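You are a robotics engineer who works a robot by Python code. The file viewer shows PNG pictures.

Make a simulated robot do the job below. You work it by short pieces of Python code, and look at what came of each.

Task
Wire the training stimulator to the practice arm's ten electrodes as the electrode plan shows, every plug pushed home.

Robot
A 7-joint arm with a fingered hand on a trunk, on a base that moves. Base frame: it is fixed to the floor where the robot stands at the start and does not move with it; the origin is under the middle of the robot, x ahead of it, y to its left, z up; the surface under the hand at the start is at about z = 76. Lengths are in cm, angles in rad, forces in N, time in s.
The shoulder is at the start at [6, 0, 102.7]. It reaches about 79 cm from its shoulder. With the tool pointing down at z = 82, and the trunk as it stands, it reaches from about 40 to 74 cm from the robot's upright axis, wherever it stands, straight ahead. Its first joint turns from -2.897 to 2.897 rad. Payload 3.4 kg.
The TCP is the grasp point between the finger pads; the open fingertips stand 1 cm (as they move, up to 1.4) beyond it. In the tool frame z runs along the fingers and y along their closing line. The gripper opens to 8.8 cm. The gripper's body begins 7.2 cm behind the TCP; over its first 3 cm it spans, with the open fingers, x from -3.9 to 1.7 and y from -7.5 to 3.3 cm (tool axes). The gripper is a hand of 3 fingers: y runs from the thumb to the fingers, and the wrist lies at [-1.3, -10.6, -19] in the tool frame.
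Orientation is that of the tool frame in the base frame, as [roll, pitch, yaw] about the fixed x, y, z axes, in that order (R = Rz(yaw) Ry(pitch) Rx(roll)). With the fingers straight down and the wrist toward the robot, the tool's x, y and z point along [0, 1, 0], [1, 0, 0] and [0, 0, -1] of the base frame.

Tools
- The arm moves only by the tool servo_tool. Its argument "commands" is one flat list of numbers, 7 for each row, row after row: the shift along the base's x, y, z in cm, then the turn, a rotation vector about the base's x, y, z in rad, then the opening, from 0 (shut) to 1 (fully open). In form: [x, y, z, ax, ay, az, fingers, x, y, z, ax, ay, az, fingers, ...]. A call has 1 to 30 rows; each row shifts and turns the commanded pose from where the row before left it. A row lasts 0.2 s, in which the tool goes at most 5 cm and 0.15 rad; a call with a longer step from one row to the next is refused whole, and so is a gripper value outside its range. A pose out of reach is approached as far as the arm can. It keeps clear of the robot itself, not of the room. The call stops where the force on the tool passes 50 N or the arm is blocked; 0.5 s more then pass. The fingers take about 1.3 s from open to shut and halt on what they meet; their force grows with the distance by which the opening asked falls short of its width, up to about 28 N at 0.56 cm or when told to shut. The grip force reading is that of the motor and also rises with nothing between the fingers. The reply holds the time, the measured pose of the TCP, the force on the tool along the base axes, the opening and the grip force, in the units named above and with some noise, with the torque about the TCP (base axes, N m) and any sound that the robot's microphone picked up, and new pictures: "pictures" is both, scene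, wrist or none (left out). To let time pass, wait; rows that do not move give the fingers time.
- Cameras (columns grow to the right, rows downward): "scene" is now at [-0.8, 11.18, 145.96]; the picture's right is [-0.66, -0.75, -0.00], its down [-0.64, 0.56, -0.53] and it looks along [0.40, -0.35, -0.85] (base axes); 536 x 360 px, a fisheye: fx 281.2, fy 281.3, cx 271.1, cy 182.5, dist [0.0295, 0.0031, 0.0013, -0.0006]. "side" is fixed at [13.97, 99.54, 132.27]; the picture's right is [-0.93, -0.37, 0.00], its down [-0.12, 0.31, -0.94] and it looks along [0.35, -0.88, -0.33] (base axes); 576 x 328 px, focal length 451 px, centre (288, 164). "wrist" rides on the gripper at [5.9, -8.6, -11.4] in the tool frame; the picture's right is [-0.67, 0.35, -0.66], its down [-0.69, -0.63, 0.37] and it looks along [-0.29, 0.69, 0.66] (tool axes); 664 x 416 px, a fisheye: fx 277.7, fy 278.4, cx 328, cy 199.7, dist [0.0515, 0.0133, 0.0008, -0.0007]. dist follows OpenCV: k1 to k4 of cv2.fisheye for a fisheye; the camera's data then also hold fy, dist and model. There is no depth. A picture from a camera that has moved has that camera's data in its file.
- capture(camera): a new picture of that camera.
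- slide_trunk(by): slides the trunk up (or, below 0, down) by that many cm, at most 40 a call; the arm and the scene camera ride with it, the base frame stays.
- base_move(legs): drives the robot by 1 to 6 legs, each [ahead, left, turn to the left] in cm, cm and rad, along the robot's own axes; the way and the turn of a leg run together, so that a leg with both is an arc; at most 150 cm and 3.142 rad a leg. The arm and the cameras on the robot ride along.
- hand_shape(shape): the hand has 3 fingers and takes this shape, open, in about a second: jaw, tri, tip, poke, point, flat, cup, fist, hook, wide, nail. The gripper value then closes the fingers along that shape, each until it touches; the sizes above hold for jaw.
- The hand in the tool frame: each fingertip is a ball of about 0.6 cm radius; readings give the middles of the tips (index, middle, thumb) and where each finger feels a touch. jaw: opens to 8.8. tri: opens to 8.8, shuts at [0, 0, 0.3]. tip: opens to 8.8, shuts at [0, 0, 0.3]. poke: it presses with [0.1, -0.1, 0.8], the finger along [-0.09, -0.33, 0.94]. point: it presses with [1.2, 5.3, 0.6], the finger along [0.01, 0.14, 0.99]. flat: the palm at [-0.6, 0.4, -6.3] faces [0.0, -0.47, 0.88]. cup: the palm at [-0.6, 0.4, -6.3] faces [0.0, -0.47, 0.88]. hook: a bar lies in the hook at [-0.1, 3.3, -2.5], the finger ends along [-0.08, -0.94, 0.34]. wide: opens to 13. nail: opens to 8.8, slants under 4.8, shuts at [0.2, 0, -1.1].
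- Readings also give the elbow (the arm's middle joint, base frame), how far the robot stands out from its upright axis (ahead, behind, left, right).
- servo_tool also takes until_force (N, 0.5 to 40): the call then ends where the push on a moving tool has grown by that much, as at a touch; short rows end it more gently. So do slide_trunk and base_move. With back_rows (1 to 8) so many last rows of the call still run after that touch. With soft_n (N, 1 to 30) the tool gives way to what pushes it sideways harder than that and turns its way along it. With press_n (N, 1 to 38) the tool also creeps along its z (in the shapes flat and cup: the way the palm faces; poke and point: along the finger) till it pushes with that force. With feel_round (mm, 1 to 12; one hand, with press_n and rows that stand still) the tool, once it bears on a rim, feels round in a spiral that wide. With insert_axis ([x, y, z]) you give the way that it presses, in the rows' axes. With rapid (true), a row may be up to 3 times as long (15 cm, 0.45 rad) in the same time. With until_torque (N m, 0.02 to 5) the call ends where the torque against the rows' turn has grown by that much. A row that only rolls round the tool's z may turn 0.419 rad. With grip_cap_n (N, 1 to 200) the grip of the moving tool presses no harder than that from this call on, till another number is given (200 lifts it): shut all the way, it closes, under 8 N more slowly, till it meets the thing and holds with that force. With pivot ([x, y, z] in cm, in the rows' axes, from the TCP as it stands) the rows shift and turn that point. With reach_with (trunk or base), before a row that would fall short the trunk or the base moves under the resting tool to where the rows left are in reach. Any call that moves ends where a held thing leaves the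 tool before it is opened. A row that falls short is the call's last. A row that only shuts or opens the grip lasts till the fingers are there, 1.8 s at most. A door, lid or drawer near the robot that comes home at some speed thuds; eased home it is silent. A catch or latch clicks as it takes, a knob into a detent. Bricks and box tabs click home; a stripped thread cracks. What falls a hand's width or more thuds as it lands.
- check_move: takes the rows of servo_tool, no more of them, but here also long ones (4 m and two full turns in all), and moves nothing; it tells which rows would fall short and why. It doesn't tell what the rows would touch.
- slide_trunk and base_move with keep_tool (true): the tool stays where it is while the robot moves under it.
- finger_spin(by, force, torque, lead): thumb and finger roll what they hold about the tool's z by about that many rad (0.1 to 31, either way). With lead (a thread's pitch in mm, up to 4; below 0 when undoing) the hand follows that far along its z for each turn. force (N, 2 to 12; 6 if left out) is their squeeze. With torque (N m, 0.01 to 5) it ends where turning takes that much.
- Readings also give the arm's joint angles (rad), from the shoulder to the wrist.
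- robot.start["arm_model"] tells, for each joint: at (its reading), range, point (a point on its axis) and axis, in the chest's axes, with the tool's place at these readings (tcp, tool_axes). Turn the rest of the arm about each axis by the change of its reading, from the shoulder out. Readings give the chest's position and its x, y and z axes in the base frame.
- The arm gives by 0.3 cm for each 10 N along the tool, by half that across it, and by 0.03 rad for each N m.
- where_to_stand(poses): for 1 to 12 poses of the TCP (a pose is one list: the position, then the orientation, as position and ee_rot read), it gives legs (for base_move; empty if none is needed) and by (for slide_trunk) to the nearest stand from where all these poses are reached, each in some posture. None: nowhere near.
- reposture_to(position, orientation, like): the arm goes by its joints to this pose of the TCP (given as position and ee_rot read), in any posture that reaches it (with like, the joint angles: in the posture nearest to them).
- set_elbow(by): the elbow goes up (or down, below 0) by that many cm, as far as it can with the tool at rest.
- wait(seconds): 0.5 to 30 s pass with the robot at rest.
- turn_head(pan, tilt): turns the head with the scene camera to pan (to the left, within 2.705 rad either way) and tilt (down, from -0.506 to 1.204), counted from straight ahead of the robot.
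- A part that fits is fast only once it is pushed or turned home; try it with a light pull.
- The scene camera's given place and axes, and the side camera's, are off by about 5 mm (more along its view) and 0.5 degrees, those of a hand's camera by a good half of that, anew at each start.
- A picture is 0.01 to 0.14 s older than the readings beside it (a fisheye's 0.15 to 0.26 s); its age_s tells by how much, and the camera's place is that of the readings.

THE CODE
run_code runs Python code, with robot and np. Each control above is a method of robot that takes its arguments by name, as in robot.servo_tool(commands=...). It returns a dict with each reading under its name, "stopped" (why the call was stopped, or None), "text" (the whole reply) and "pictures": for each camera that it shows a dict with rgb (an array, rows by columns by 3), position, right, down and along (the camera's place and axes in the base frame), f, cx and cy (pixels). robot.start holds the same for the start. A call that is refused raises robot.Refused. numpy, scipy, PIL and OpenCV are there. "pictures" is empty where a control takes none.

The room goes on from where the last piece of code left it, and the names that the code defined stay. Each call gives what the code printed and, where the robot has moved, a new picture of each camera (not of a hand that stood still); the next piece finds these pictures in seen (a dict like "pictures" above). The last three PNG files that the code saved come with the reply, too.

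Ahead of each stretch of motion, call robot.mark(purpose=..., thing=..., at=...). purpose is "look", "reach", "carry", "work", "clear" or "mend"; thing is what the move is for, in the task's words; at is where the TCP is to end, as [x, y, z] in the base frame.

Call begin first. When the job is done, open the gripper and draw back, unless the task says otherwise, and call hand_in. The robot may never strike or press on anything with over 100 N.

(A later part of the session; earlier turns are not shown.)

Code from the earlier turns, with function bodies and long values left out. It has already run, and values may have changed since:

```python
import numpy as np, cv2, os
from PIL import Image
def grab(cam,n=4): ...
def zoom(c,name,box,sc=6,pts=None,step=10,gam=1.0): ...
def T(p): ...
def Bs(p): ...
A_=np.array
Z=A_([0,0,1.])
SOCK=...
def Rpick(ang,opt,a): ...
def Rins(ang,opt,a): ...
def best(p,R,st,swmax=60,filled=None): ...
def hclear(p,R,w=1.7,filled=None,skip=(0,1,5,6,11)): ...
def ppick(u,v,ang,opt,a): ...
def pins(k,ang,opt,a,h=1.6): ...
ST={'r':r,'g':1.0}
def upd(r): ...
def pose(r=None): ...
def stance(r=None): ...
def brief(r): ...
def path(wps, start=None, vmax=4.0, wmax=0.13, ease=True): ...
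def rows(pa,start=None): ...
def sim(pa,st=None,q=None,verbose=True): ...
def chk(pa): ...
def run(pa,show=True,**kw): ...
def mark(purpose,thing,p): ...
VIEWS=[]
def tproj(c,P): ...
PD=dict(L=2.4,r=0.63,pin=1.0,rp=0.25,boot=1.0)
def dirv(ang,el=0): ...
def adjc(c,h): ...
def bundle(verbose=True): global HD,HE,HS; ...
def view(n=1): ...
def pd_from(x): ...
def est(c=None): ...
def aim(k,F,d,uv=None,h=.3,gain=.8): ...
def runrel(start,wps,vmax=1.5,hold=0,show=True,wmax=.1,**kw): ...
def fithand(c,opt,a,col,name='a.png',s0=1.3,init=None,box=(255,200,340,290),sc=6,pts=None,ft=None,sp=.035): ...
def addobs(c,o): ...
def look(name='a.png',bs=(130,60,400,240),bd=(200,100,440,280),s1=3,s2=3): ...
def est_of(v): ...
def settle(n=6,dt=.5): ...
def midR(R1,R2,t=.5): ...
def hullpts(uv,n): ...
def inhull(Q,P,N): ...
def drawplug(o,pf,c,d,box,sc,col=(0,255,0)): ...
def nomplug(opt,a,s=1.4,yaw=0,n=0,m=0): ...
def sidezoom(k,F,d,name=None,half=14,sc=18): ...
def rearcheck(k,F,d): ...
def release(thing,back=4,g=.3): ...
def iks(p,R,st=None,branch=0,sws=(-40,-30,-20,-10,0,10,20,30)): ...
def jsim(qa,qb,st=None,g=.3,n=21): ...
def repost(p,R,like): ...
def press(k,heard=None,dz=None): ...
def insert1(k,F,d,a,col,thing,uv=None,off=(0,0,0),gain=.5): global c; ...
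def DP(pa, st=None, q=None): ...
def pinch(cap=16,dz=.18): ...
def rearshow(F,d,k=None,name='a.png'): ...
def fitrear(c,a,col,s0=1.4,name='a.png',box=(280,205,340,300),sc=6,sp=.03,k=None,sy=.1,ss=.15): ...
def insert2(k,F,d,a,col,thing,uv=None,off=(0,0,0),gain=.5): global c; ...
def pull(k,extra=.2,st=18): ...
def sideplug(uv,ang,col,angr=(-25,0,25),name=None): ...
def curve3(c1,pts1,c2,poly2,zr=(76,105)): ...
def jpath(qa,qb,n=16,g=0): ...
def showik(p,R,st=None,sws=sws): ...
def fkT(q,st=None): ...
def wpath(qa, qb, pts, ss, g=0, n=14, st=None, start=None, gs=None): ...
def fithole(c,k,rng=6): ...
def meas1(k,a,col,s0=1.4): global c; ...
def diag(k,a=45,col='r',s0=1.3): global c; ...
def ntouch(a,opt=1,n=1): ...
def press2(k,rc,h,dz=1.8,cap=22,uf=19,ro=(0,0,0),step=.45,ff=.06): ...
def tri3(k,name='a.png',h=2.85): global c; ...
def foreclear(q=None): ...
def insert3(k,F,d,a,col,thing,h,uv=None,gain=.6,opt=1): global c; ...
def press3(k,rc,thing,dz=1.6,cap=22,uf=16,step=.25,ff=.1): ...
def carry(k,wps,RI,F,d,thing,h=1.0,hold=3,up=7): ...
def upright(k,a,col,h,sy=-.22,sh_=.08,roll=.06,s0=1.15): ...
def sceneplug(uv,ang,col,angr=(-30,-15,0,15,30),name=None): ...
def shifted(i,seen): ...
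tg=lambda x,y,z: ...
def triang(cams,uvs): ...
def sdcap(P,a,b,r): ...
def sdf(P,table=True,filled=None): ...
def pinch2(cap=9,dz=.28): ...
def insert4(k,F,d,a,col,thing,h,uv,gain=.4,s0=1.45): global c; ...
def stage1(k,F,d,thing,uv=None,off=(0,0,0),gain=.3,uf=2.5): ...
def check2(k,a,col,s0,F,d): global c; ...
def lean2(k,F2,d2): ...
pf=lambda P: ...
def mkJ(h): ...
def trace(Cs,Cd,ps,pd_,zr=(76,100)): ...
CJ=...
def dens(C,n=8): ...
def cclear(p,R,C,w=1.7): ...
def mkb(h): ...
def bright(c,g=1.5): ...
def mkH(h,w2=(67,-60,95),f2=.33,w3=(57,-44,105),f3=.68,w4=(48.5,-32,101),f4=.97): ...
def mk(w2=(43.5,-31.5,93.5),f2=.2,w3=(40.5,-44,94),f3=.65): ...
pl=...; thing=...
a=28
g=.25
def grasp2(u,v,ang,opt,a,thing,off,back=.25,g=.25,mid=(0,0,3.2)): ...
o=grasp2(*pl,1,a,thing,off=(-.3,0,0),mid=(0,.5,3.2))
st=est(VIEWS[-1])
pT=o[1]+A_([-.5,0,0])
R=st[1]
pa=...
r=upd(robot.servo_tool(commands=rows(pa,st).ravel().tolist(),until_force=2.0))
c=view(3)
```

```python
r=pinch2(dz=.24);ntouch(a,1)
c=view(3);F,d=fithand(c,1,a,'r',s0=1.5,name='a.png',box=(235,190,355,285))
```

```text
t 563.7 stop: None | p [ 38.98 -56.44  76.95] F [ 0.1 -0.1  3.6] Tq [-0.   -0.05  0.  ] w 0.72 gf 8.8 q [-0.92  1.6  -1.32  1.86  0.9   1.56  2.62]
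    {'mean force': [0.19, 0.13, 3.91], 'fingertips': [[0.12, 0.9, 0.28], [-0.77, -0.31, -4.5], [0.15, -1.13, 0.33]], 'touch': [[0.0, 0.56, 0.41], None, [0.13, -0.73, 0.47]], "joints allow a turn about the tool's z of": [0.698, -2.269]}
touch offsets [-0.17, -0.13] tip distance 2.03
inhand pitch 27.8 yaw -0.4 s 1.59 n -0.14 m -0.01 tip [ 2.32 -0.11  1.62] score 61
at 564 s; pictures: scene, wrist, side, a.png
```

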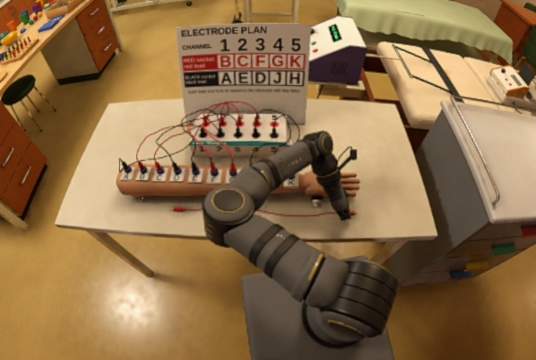

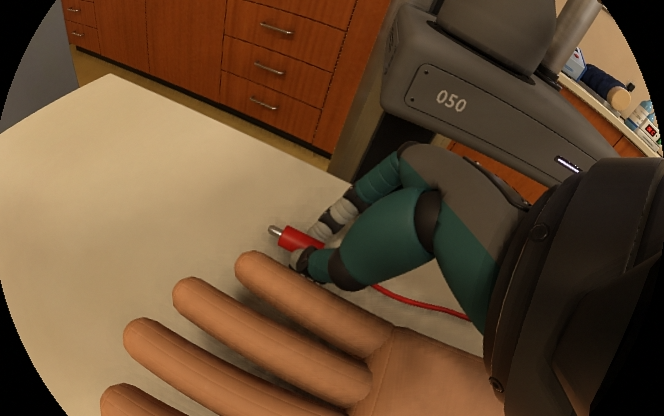

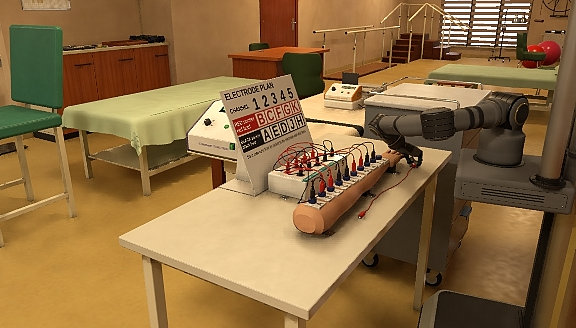

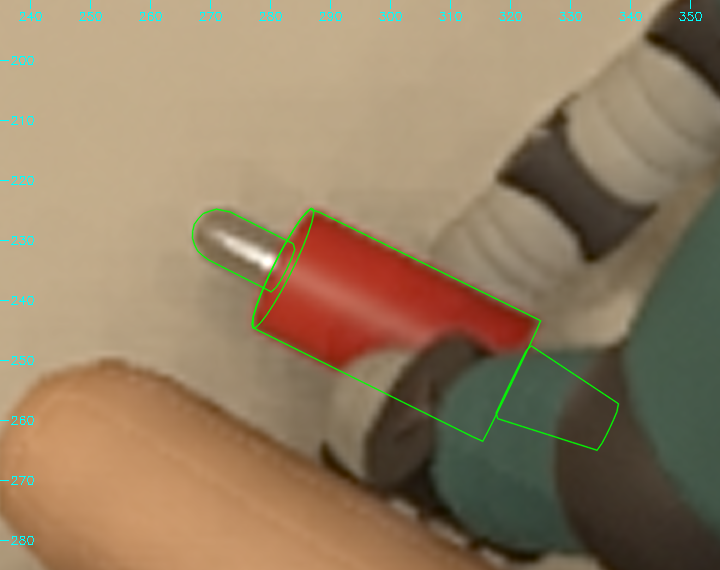

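```python
p,R=pose();k='K';Fh,dh=F.copy(),d.copy()
def mkK(h,hov=1.2):
    RI=Rins(h,1,a);pI=SOCK[k]+Z*hov-RI@(Fh+dh*PD['pin'])
    wps=[(p+Z*3+A_([-.8,0,0]),midR(R,RI,.01),0),(A_([35.5,-58,87]),midR(R,RI,.15),0),(A_([35,-57,96]),midR(R,RI,.45),0),(A_([42,-47,97]),midR(R,RI,.9),0),(pI+Z*5,RI,0),(pI,RI,0)]
    pa=path(wps,vmax=3.2,wmax=.115);pa+=pa[-1:]*3;return pa,pI,RI
for h in (35,45,55):
    pa,pI,RI=mkK(h);print(h,len(pa));sim(pa);chk(pa);print(hclear(pI-Z*2.2,RI),cclear(pI-Z*2.2,RI,CJ))
```

```text
35 24
  n=24 margin 0.23 dq 0.18 hand 1.8 (row 0) forearm 6.0 wristR 30 sw -82..-16 qend [-0.31  0.59 -0.82  2.28  1.58  1.6   2.31]
  check: every row is in reach
(np.float64(2.1), 5) (np.float64(4.8), 5, array([ 47.3, -34.9,  89.2]))
45 24
  n=24 margin 0.21 dq 0.14 hand 1.8 (row 0) forearm 5.9 wristR 33 sw -82..-20 qend [-0.12  0.6  -0.65  2.14  1.4   1.62  2.31]
  check: every row is in reach
(np.float64(2.2), 5) (np.float64(5.0), 5, array([ 47.3, -34.9,  89.2]))
55 23
  n=23 margin 0.13 dq 0.13 hand 1.9 (row 0) forearm 6.0 wristR 34 sw -82..-18 qend [-0.01  0.65 -0.53  1.99  1.24  1.67  2.31]
  check: every row is in reach
(np.float64(2.3), 5) (np.float64(5.3), 5, array([ 47.3, -34.9,  89.2]))
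at 564 s; pictures: scene, wrist, side
```

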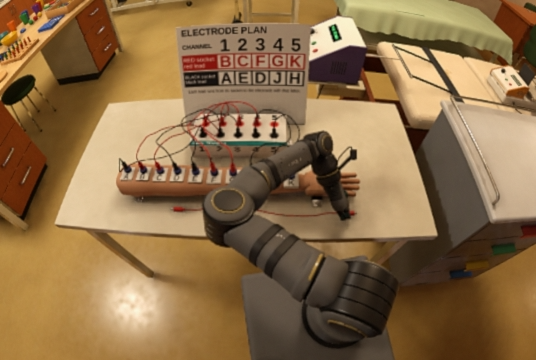

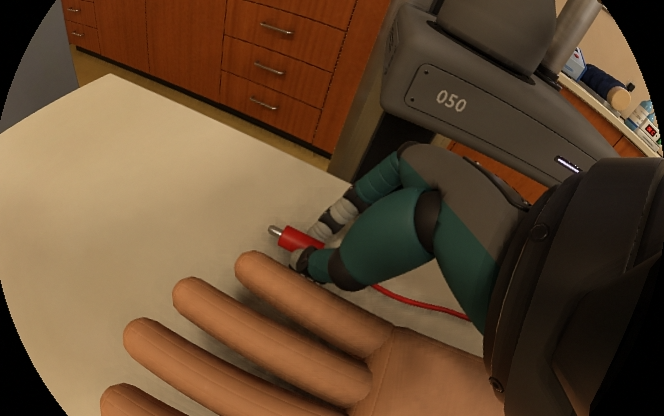

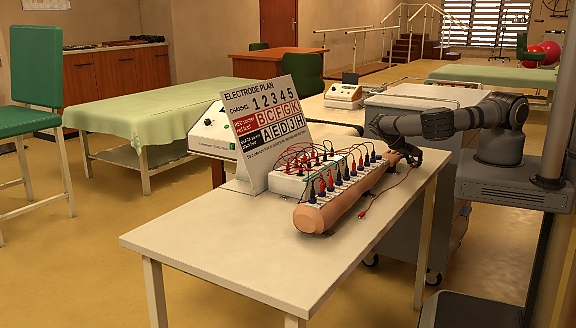

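```python
h=45;pa,pI,RI=mkK(h);mark('carry',thing,pI-Z*2.2);r=run(pa)
if not r['stopped']:
    settle();ntouch(a,1);F,d,uv=meas1(k,a,'r',1.59);look('l.png')
    Image.fromarray(zoom(c,None,(int(uv[0]-30),int(uv[1]-30),int(uv[0]+45),int(uv[1]+30)),10,pts=[uv,tproj(c,SOCK[k])[0]],gam=.7)).save('a.png')
```

```text
t 568.6 stop: None | p [ 46.56 -40.41  87.96] F [-0.1  0.2 -0.6] Tq [-0.02 -0.    0.02] w 0.64 gf 4.4 q [-0.3   0.71 -0.85  2.14  1.5   1.75  2.29]
    {'mean force': [0.13, -0.01, -0.31], 'fingertips': [[0.12, 0.9, 0.28], [-0.64, -0.28, -4.9], [0.22, -1.2, 0.16]], 'touch': [[0.11, 0.5, 0.25], None, [0.19, -0.74, 0.35]], "joints allow a turn about the tool's z of": [1.222, -1.92]}
settled after 1 [0.12 0.9  0.28] [ 0.22 -1.2   0.16]
touch offsets [-0.03, -0.11] tip distance 2.11
socket (array([10.6, -8.5]), np.float64(0.38))
inhand pitch 27.3 yaw 4.6 s 1.60 n -0.12 m -0.01 tip [2.38 0.08 1.5 ] score 51
sock px pred [250.9 219.9] seen [261.4 210.6] shift [-0.74  0.19  0.29]
tip-socket [ 0.42 -0.23  0.8 ] lean deg 4.7
at 569 s; pictures: scene, wrist, side, b.png, l.png, a.png
```

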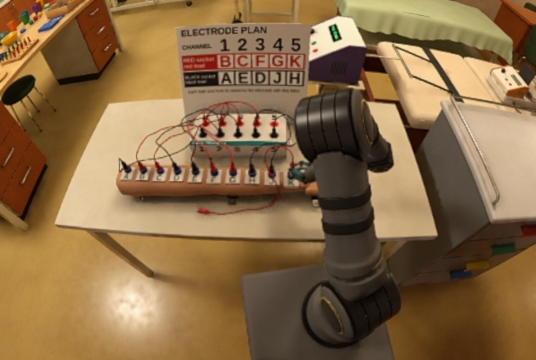

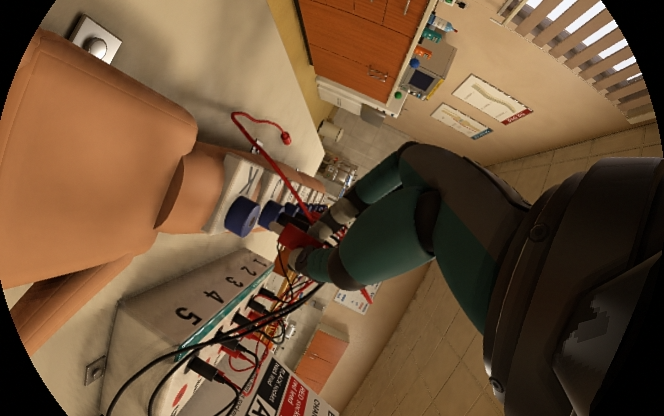

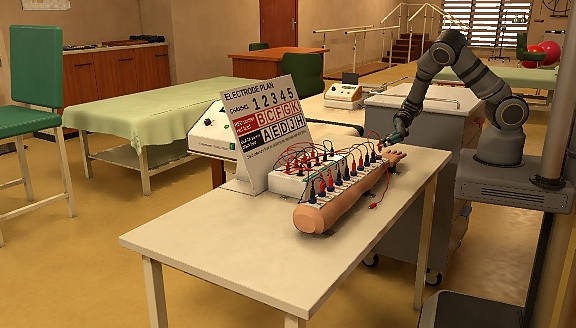

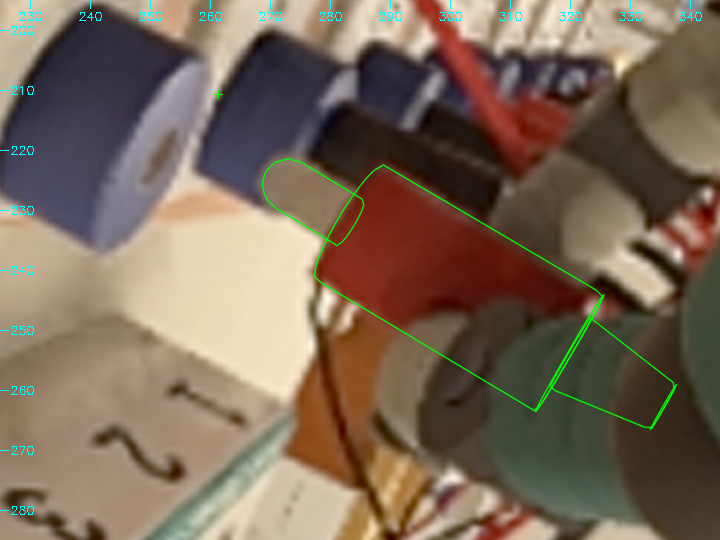

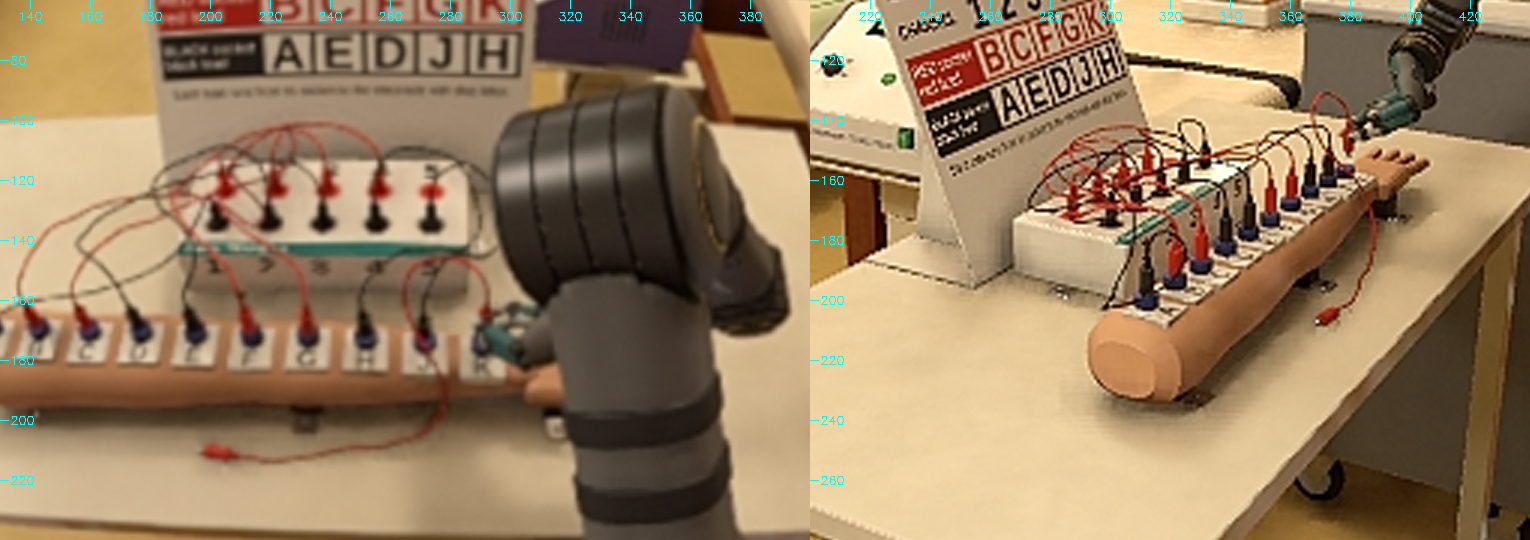

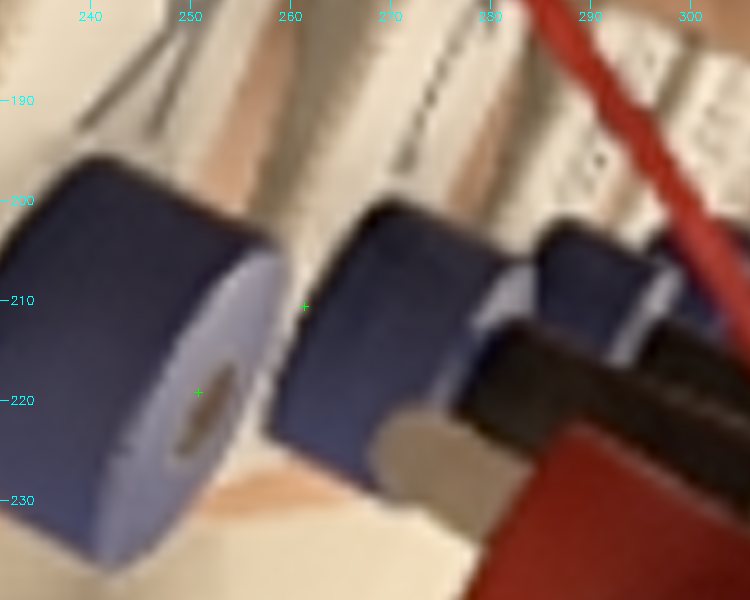

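```python
uv=A_([251.6,221.0]); _=aim(k,F,d,uv=uv)
p,R=est(VIEWS[-1]);Cs=adjc(grab('scene',8),HS);Cd=adjc(grab('side',5),HD);P4=[SOCK[k],p+R@(F+d*PD['pin']),p+R@F,p+R@(F-2.4*d),SOCK['J']]
u1=tproj(Cs,SOCK[k])[0];u2=tproj(Cd,SOCK[k])[0];print(tproj(Cs,P4).round(1),tproj(Cd,P4).round(1))
a1=zoom(Cs,None,(int(u1[0]-22),int(u1[1]-20),int(u1[0]+12),int(u1[1]+10)),20,pts=tproj(Cs,P4),step=5,gam=.7);a2=zoom(Cd,None,(int(u2[0]-14),int(u2[1]-20),int(u2[0]+14),int(u2[1]+10)),20,pts=tproj(Cd,P4),step=5,gam=.7);Image.fromarray(np.hstack([a1,a2])).save('a.png')
```

```text
sock px pred [250.9 219.9] seen [251.6 221. ] shift [0.04 0.01 0.06]
tip-socket [-0.36 -0.05  1.03] lean deg 4.7
[[290.7 173.4]
 [291.1 172.1]
 [291.5 169.8]
 [292.6 163.8]
 [271.3 172.2]] [[378.5 155.2]
 [379.6 152.2]
 [379.7 149.5]
 [379.8 142.7]
 [372.8 158.3]]
at 569 s; pictures: a.png
```

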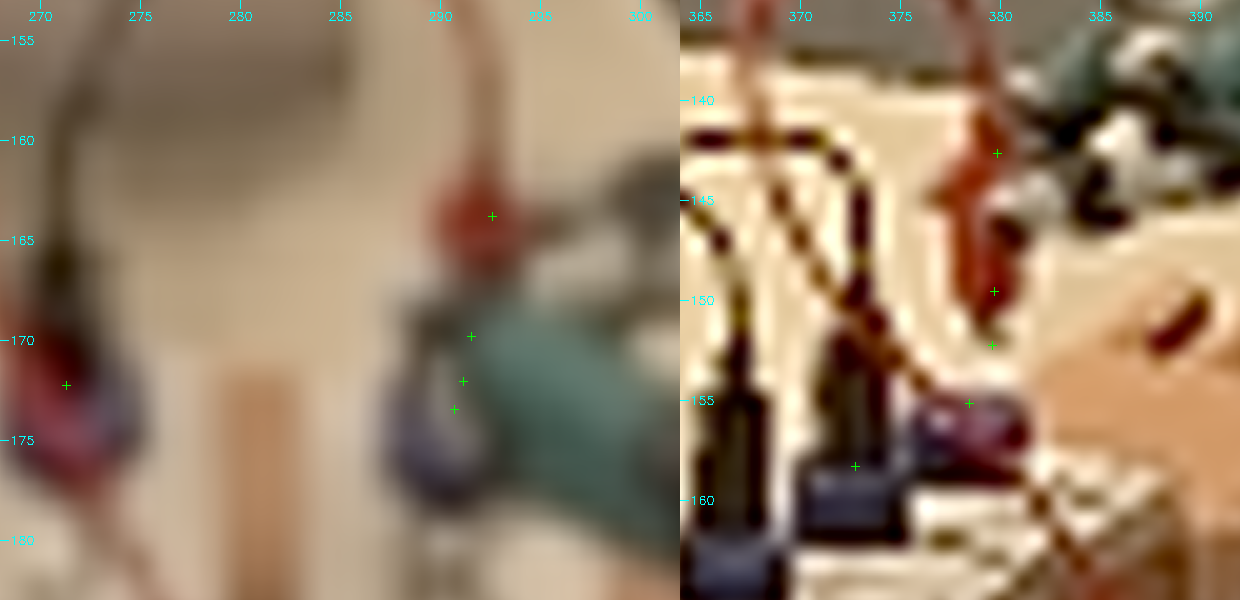

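```python
dep=stage1(k,F,d,thing,uv=uv,gain=.5)
F2,d2,S=diag(k,a,'r',1.55)
```

```text
sock px pred [250.9 219.9] seen [251.6 221. ] shift [0.04 0.01 0.06]
tip-socket [-0.36 -0.05  1.03] lean deg 4.7
stage1 depth 0.27 F [-0.1  0.2  0.4] None stopped xy err [0.03 0.15] tip shift [[0.0, 0.0, 0.0], [-0.1, 0.17, 0.16]]
inhand pitch 29.1 yaw 3.6 s 1.52 n -0.20 m -0.01 tip [2.18 0.11 1.67] score 49
dir world [ 0.002  0.032 -0.999] front [0.22 0.26 0.85] tip [ 0.22  0.29 -0.1 ]
pinch mid - S [0.09 0.07 2.37] index [-0.6   0.74  2.33] thumb [ 0.78 -0.61  2.4 ]
at 571 s; pictures: scene, wrist, side, b.png
```

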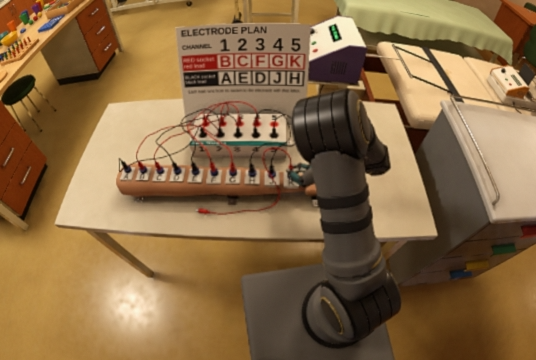

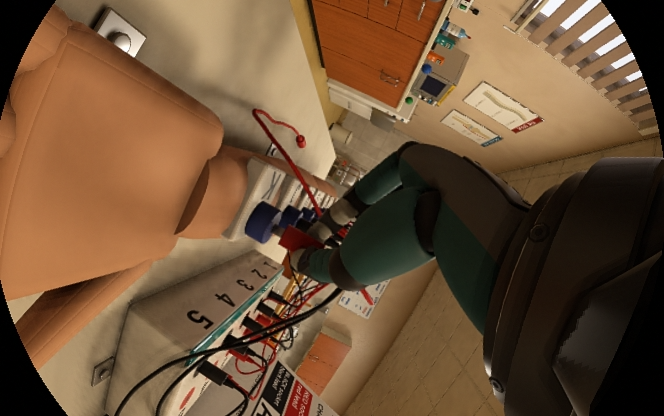

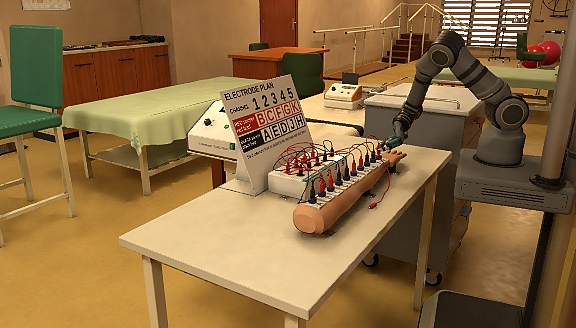

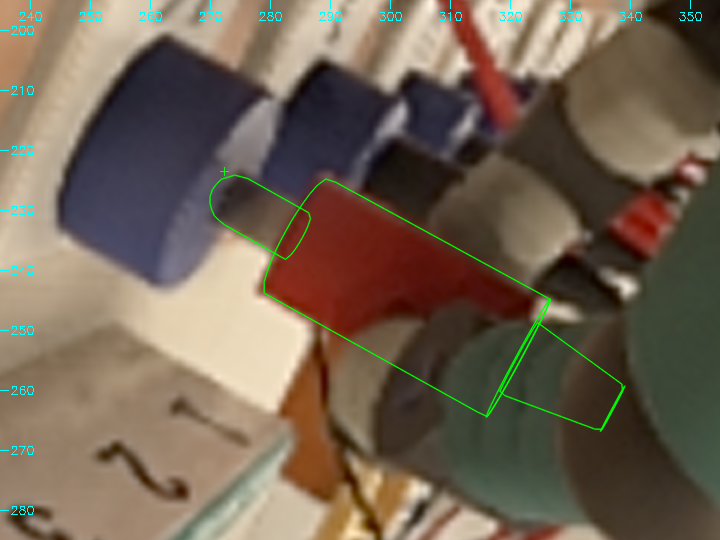

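```python
c=view(6);a0=zoom(c,None,(250,200,300,255),12,step=5,gam=.6)
p,R=est(VIEWS[-1]);Cs=adjc(grab('scene',8),HS);Cd=adjc(grab('side',5),HD);P4=[SOCK[k],p+R@(F2+d2*PD['pin']),p+R@F2,p+R@(F2-2.4*d2)]
print(tproj(Cs,P4).round(1),tproj(Cd,P4).round(1))
a1=zoom(Cs,None,(int(u1[0]-10),int(u1[1]-20),int(u1[0]+10),int(u1[1]+10)),22,pts=tproj(Cs,P4),step=5,gam=.7);a2=zoom(Cd,None,(int(u2[0]-10),int(u2[1]-20),int(u2[0]+10),int(u2[1]+10)),22,pts=tproj(Cd,P4),step=5,gam=.7);Image.fromarray(np.hstack([a0,a1,a2])).save('a.png');brief(ST['r'])
```

```text
[[290.7 173.4]
 [289.5 173. ]
 [289.9 170.9]
 [290.7 165.6]] [[378.5 155.2]
 [377.5 155.6]
 [377.7 152.9]
 [378.3 146.1]]
t 571.2 stop: stopped in row 8: the force on the tool changed by as much as was asked; the commanded pose now lies on the row's line, as far along as the tool got | p [ 46.86 -40.12  86.7 ] F [-0.1  0.2  0.4] Tq [-0.01 -0.03 -0.02] w 0.76 gf 6.1 q [-0.3   0.73 -0.83  2.14  1.52  1.71  2.24]
    {'fingertips': [[0.12, 0.9, 0.28], [-0.71, -0.16, -4.86], [0.12, -1.03, 0.32]], 'touch': [[0.09, 0.43, 0.33], None, [0.06, -0.74, 0.35]], "joints allow a turn about the tool's z of": [2.094, -1.92], 'stopped in row 8': "the force on the tool changed by as much as was asked; the commanded pose now lies on the row's line, as far along as the tool got"}
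at 571 s; pictures: a.png
```

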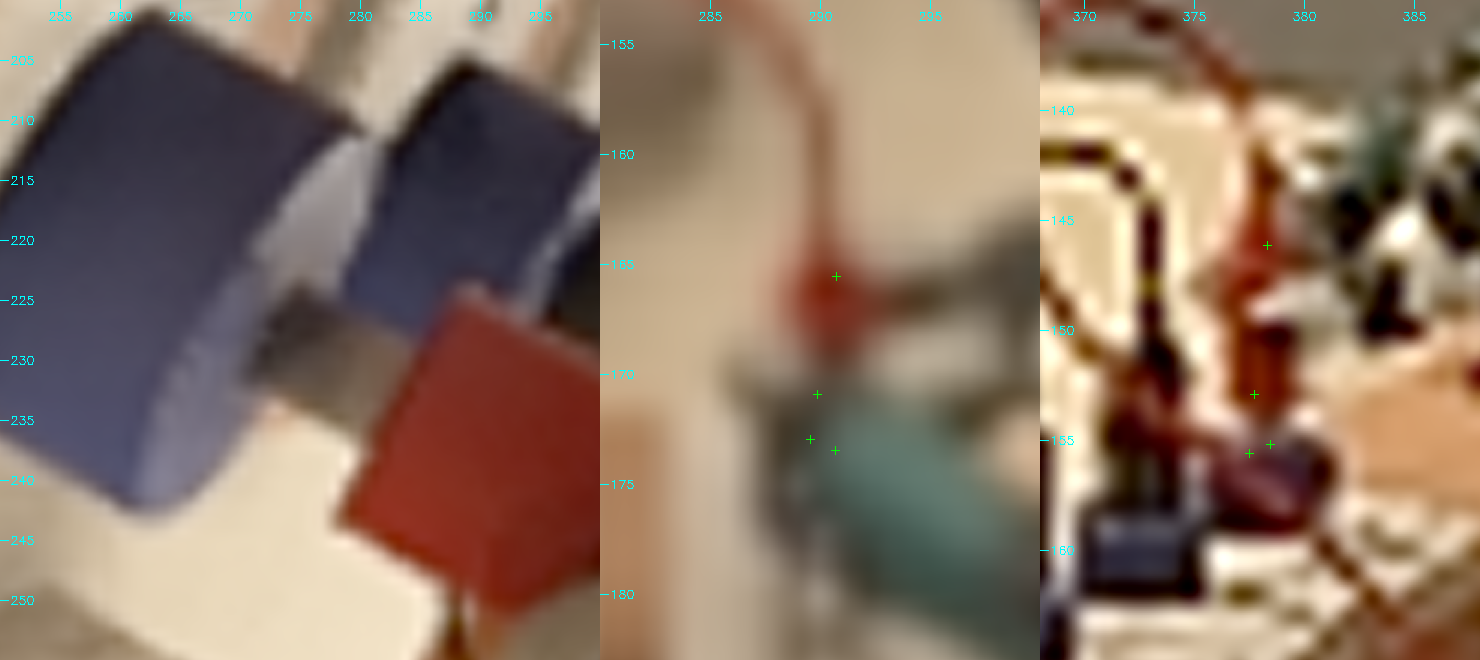

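```python
pts=[SOCK['K']+Z*3.05,SOCK['K']+Z*4.05,SOCK['J']+Z*2.4,SOCK['J']+Z*3.4,SOCK['H']+Z*2.4,SOCK['H']+Z*3.4,SOCK['G']+Z*2.4,SOCK['G']+Z*3.4,SOCK['K'],SOCK['J'],SOCK['H'],SOCK['G']]
print(tproj(Cs,pts).round(1));Image.fromarray(zoom(Cs,None,(225,155,300,185),18,pts=tproj(Cs,pts),step=5,gam=.7)).save('a.png')
print(est(VIEWS[-1])[0],[T(v['position']) if isinstance(v,dict) and 'position' in v else None for v in [Cs]])
```

```text
[[291.4 166.7]
 [291.7 164.4]
 [271.4 166.9]
 [271.4 164.6]
 [251.4 165.8]
 [251.2 163.5]
 [231.5 165.1]
 [231.1 162.8]
 [290.7 173.4]
 [271.3 172.2]
 [251.8 171.1]
 [232.4 170.5]]
[ 46.84  -40.208  86.615] [array([  3.608, -35.203, 145.7  ])]
at 571 s; pictures: a.png
```

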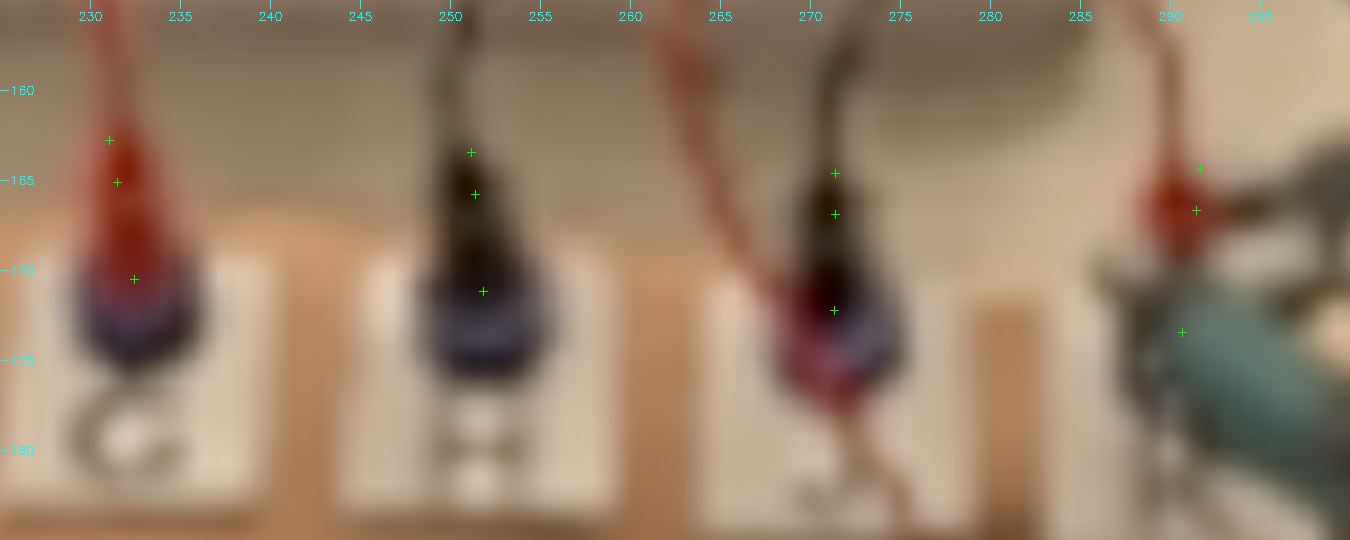

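```python
mark('work',thing,est()[0]-Z*.7);s_=Bs(A_([.03,-.24,-.1]))/2
r=upd(robot.servo_tool(commands=(list(s_)+[0,0,0,0])*2+[0,0,0,0,0,0,0]*2));brief(r)
F2,d2,S=diag(k,a,'r',1.52);Cs=adjc(grab('scene',8),HS);Image.fromarray(zoom(Cs,None,(245,155,300,185),18,pts=tproj(Cs,pts),step=5,gam=.7)).save('a.png')
```

```text
t 572.1 stop: None | p [ 46.84 -40.32  86.54] F [-0.8 -0.6  0.7] Tq [ 0.01 -0.02  0.03] w 0.88 gf 4.1 q [-0.3   0.73 -0.83  2.14  1.52  1.71  2.24]
    {'mean force': [0.52, 0.78, 0.58], 'fingertips': [[0.12, 0.9, 0.28], [-0.72, -0.32, -4.71], [0.23, -1.14, 0.33]], 'touch': [[0.07, 0.66, 0.25], None, [0.12, -0.71, 0.26]], "joints allow a turn about the tool's z of": [2.094, -1.92]}
inhand pitch 28.1 yaw 4.6 s 1.49 n -0.10 m -0.00 tip [2.27 0.1  1.54] score 49
dir world [-0.023  0.032 -0.999] front [ 0.09 -0.04  0.78] tip [ 0.07 -0.   -0.17]
pinch mid - S [ 0.07 -0.17  2.27] index [-0.64  0.55  2.28] thumb [ 0.79 -0.9   2.25]
at 572 s; pictures: scene, wrist, side, b.png, a.png
```

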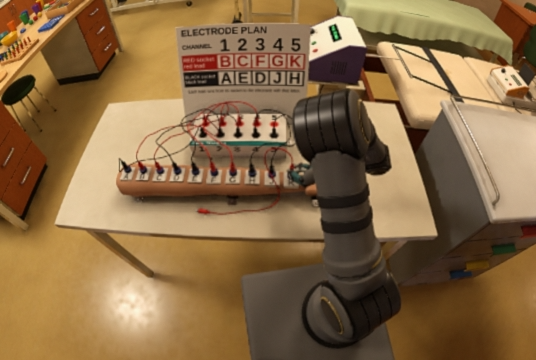

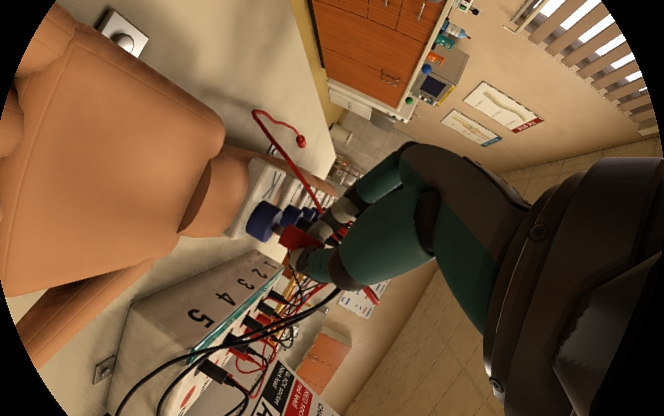

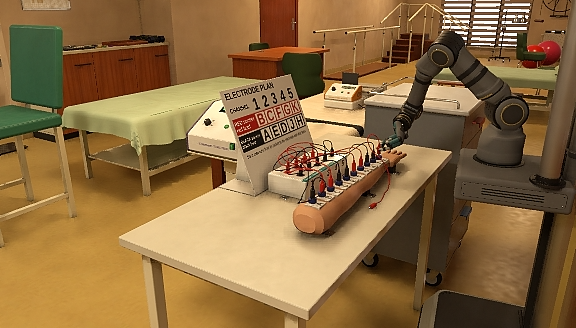

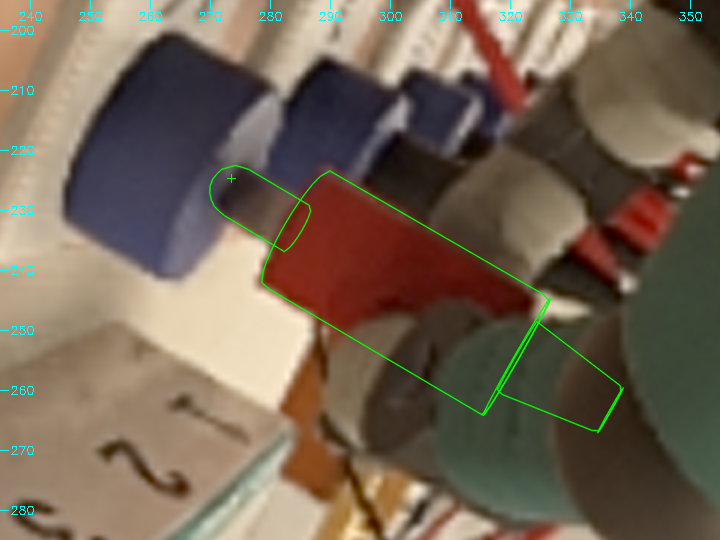

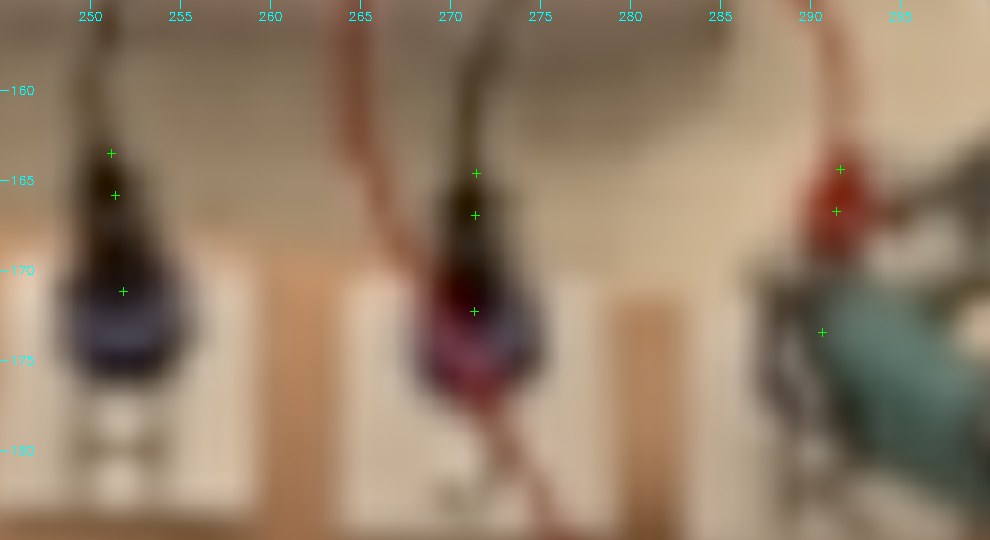

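```python
ok=press3(k,-dirv(h+90)*.03,thing,dz=1.7,ff=.1,uf=17);brief(ST['r'])
F2,d2,S=diag(k,a,'r',1.35)
```

```text
press depth 1.40 F [-1.   0.9  5.6] heard snap gf 22.3 stopped [[0.12, 0.9, 0.28], [-0.15, -0.96, 0.14]]
pull n=1 depth 1.07 F [-2.1  1.  -6. ] mean [-1.5, 1.98, -5.46] None
HOLDS
t 575.6 stop: None | p [ 46.93 -40.6   85.82] F [-2.1  1.  -6. ] Tq [-0.01  0.02  0.03] w 0.63 gf 21.8 q [-0.27  0.76 -0.8   2.13  1.52  1.72  2.22]
    {'mean force': [-1.5, 1.98, -5.46], 'fingertips': [[0.12, 0.9, 0.28], [-0.71, -0.14, -4.99], [0.09, -0.87, 0.25]], 'touch': [[0.12, 0.7, 0.3], None, [0.08, -0.69, 0.1]], "joints allow a turn about the tool's z of": [2.269, -1.92]}
inhand pitch 28.0 yaw 4.8 s 1.43 n -0.15 m -0.01 tip [2.13 0.24 1.51] score 37
dir world [-0.03   0.036 -0.999] front [ 0.12 -0.1   0.15] tip [ 0.09 -0.07 -0.8 ]
pinch mid - S [ 0.07 -0.27  1.58] index [-0.55  0.36  1.53] thumb [ 0.69 -0.9   1.63]
at 576 s; pictures: scene, wrist, side, b.png
```

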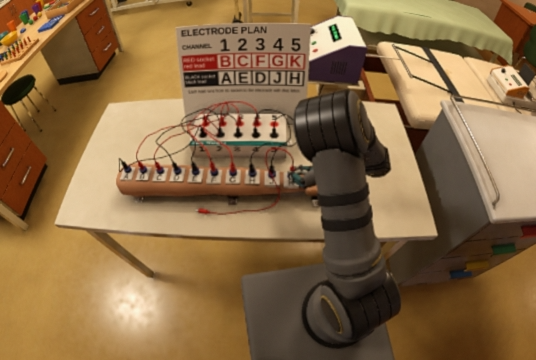

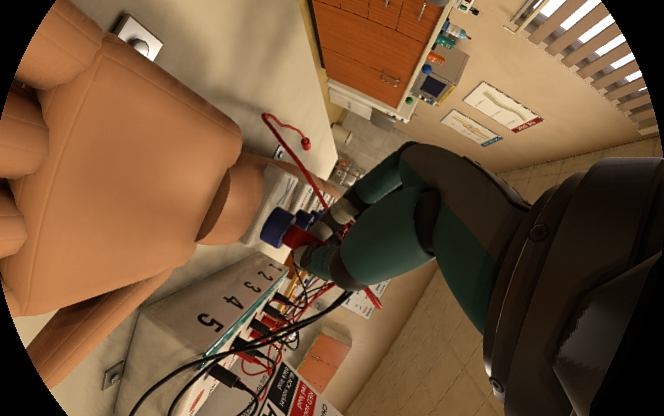

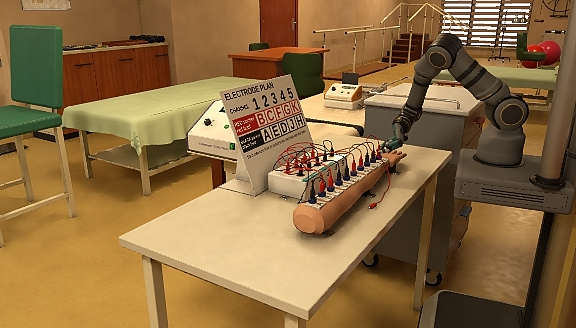

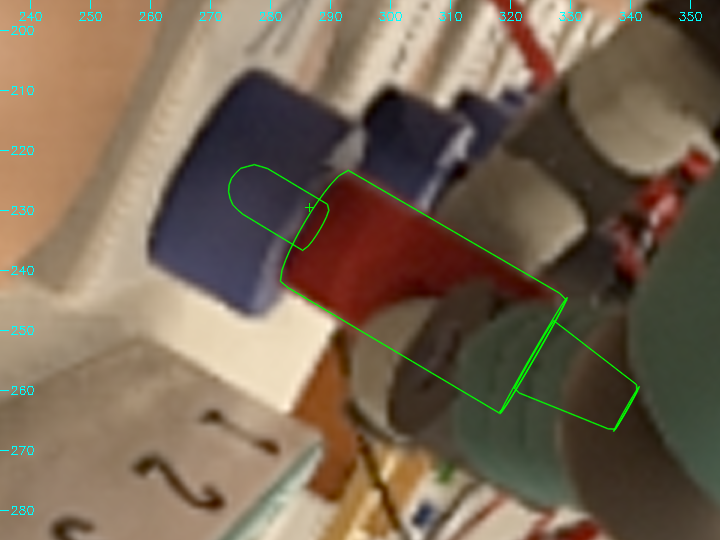

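```python
plL=sceneplug((203,211),80,'r',name='a.png',angr=(-15,0,15));print(plL)
Cs=adjc(grab('scene',6),HS);Cd=adjc(grab('side',5),HD)
a1=zoom(Cs,None,(240,95,310,185),9,step=10,gam=.85);a2=zoom(Cd,None,(305,115,395,205),9,step=10,gam=.85);Image.fromarray(np.hstack([a1,a2])).save('b.png')
st=stance();print(st)
for a_ in (33,40,45):
    pP,RP=ppick(*plL,1,a_)
    print('left',a_,hclear(pP,RP,w=2.0),[round(float(best(pP,RP,(u_,st[1],st[2],st[3]),swmax=80)[0]),2) for u_ in (5,0,-5,-10)],[round(float(best(pP,RP,(st[0],st[1],st[2],st[3]+dz_),swmax=80)[0]),2) for dz_ in (5,10,15)])
    for h_ in (-30,-15,0,15,30,45,60,75):
        pI,RI=pins('r5',h_,1,a_);print('   r5',h_,hclear(pI,RI),[round(float(best(pI,RI,(u_,st[1],st[2],st[3]),swmax=80)[0]),2) for u_ in (5,0,-5)],round(float(best(pI,RI,(st[0],st[1],st[2],st[3]+10),swmax=80)[0]),2))
```

```text
plug [ 38.95 -15.95] ang 80.6 [] score 0.52
(np.float64(38.945936936357775), np.float64(-15.946186789765715), np.float64(80.60200498255102))
(np.float64(4.917519497330029), np.float64(-49.99585284794508), np.float64(9.657268443423229), np.float64(102.11))
left 33 (np.float64(0.5), 7) [0.26, 0.38, 0.53, 0.7] [0.35, 0.42, 0.43]
   r5 -30 (np.float64(-1.1), 2) [0.61, 0.61, 0.61] 0.61
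   r5 -15 (np.float64(-0.4), 3) [0.7, 0.71, 0.71] 0.71
   r5 0 (np.float64(0.5), 3) [0.78, 1.04, 1.02] 0.92
   r5 15 (np.float64(0.9), 8) [0.94, 1.08, 0.87] 0.94
   r5 30 (np.float64(-0.0), 7) [0.96, 0.91, -1.0] 0.82
   r5 45 (np.float64(-0.7), 7) [0.72, -1.0, -1.0] 0.61
   r5 60 (np.float64(-0.3), 7) [-1.0, -1.0, -1.0] -1.0
   r5 75 (np.float64(0.5), 10) [-1.0, -1.0, -1.0] -1.0
left 40 (np.float64(0.6), 7) [0.22, 0.34, 0.49, 0.66] [0.28, 0.28, 0.36]
   r5 -30 (np.float64(-0.7), 2) [0.75, 1.0, 1.05] 0.87
   r5 -15 (np.float64(-0.1), 2) [0.75, 1.01, 1.07] 0.87
   r5 0 (np.float64(0.7), 3) [0.84, 1.12, 0.99] 0.96
   r5 15 (np.float64(1.1), 8) [1.01, 1.07, 0.73] 0.96
   r5 30 (np.float64(0.2), 7) [0.92, 0.85, -1.0] 0.83
   r5 45 (np.float64(-0.6), 7) [0.67, -1.0, -1.0] 0.61
   r5 60 (np.float64(-0.3), 7) [-1.0, -1.0, -1.0] -1.0
   r5 75 (np.float64(0.5), 10) [-1.0, -1.0, -1.0] -1.0
left 45 (np.float64(0.7), 7) [0.2, 0.33, 0.47, 0.64] [0.2, 0.2, 0.38]
   r5 -30 (np.float64(-0.4), 2) [0.78, 1.04, 1.08] 0.89
   r5 -15 (np.float64(0.2), 2) [0.8, 1.07, 1.05] 0.91
   r5 0 (np.float64(1.0), 3) [0.9, 1.17, 0.95] 1.01
   r5 15 (np.float64(1.3), 7) [1.07, 1.04, 0.55] 0.96
   r5 30 (np.float64(0.3), 7) [0.87, 0.73, -1.0] 0.83
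   r5 45 (np.float64(-0.5), 7) [0.63, -1.0, -1.0] 0.59
   r5 60 (np.float64(-0.3), 7) [-1.0, -1.0, -1.0] -1.0
   r5 75 (np.float64(0.5), 7) [-1.0, -1.0, -1.0] -1.0
at 576 s; pictures: a.png, b.png
```

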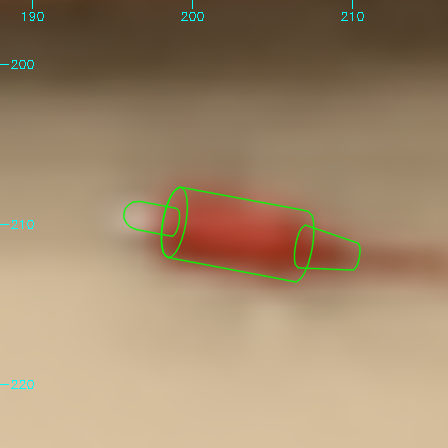

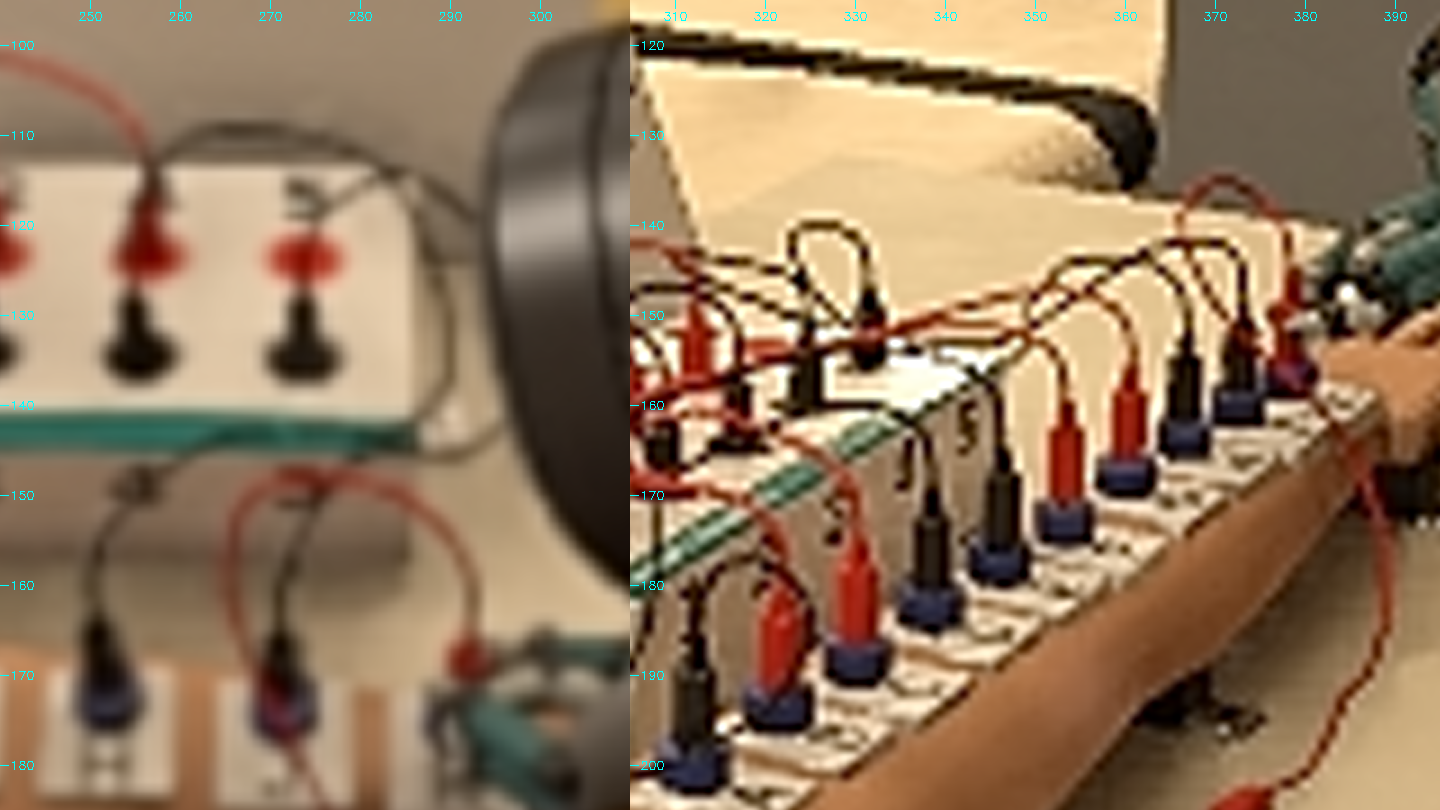

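```python
CB5=trace(Cs,Cd,[(273.5,127),(274,122),(275.5,119),(278,116.7),(281,115),(284,114.3),(288,115.8),(292,119)],[(331.5,148),(331,143),(329,140.5),(326,139.8),(323.5,141),(323,144),(324.5,147),(328,150),(332,152)],zr=(82,92))
CB4=trace(Cs,Cd,[(255.5,124),(256.5,117),(259,111.5),(264,109.5),(270,109.5),(277,111.5),(283,114),(287,120),(289.5,127),(290,135),(286,142)],[(324.5,150),(323.5,146),(321,144.5),(316,143.8),(311,143.5),(311,146),(316,147.5),(322,150),(330,152),(340,153.5),(346,151)],zr=(82,92))
Image.fromarray(zoom(c,None,(120,280,400,416),5,step=10,gam=.7,pts=tproj(c,np.vstack([CB5,CB4,SOCK['r5']])))).save('a.png')
```

```text
(273.5, 127) [ 62.5 -35.4  85.7] err 0.1 [332. 147.]
(274, 122) [ 65.2 -35.5  85.1] err 0.1 [325. 147.]
(275.5, 119) [ 65.9 -35.9  85.7] err 0.0 [324. 145.]
(278, 116.7) [ 65.1 -36.6  87.5] err 0.0 [327. 140.]
(281, 115) [ 66.8 -37.6  86.6] err 0.0 [324. 141.]
(284, 114.3) [ 67.4 -38.5  86.4] err 0.3 [323. 141.]
(288, 115.8) [ 66.6 -39.7  86.5] err 0.0 [327. 140.]
(292, 119) [ 68.4 -41.2  83.5] err 0.0 [324. 146.]
(255.5, 124) [ 63.5 -30.   85.9] err 0.1 [322. 150.]
(256.5, 117) [ 64.6 -30.3  87.7] err 0.1 [319. 144.]
(259, 111.5) [ 67.5 -30.9  87.3] err 0.1 [313. 144.]
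(264, 109.5) [ 69.1 -32.3  86.7] err 0.2 [311. 143.]
(270, 109.5) [ 70.  -34.2  85.9] err 0.0 [311. 144.]
(277, 111.5) [ 70.9 -36.4  84.3] err 0.0 [312. 146.]
(283, 114) [ 69.1 -38.3  84.9] err 0.1 [319. 144.]
(287, 120) [ 67.7 -39.6  83.7] err 0.0 [324. 147.]
(289.5, 127) [ 66.3 -40.4  82. ] err 0.1 [328. 151.]
(290, 135) [ 62.8 -40.5  82. ] err 0.1 [337. 153.]
(286, 142) [ 58.4 -39.1  83.7] err 0.7 [346. 151.]
at 576 s; pictures: a.png
```

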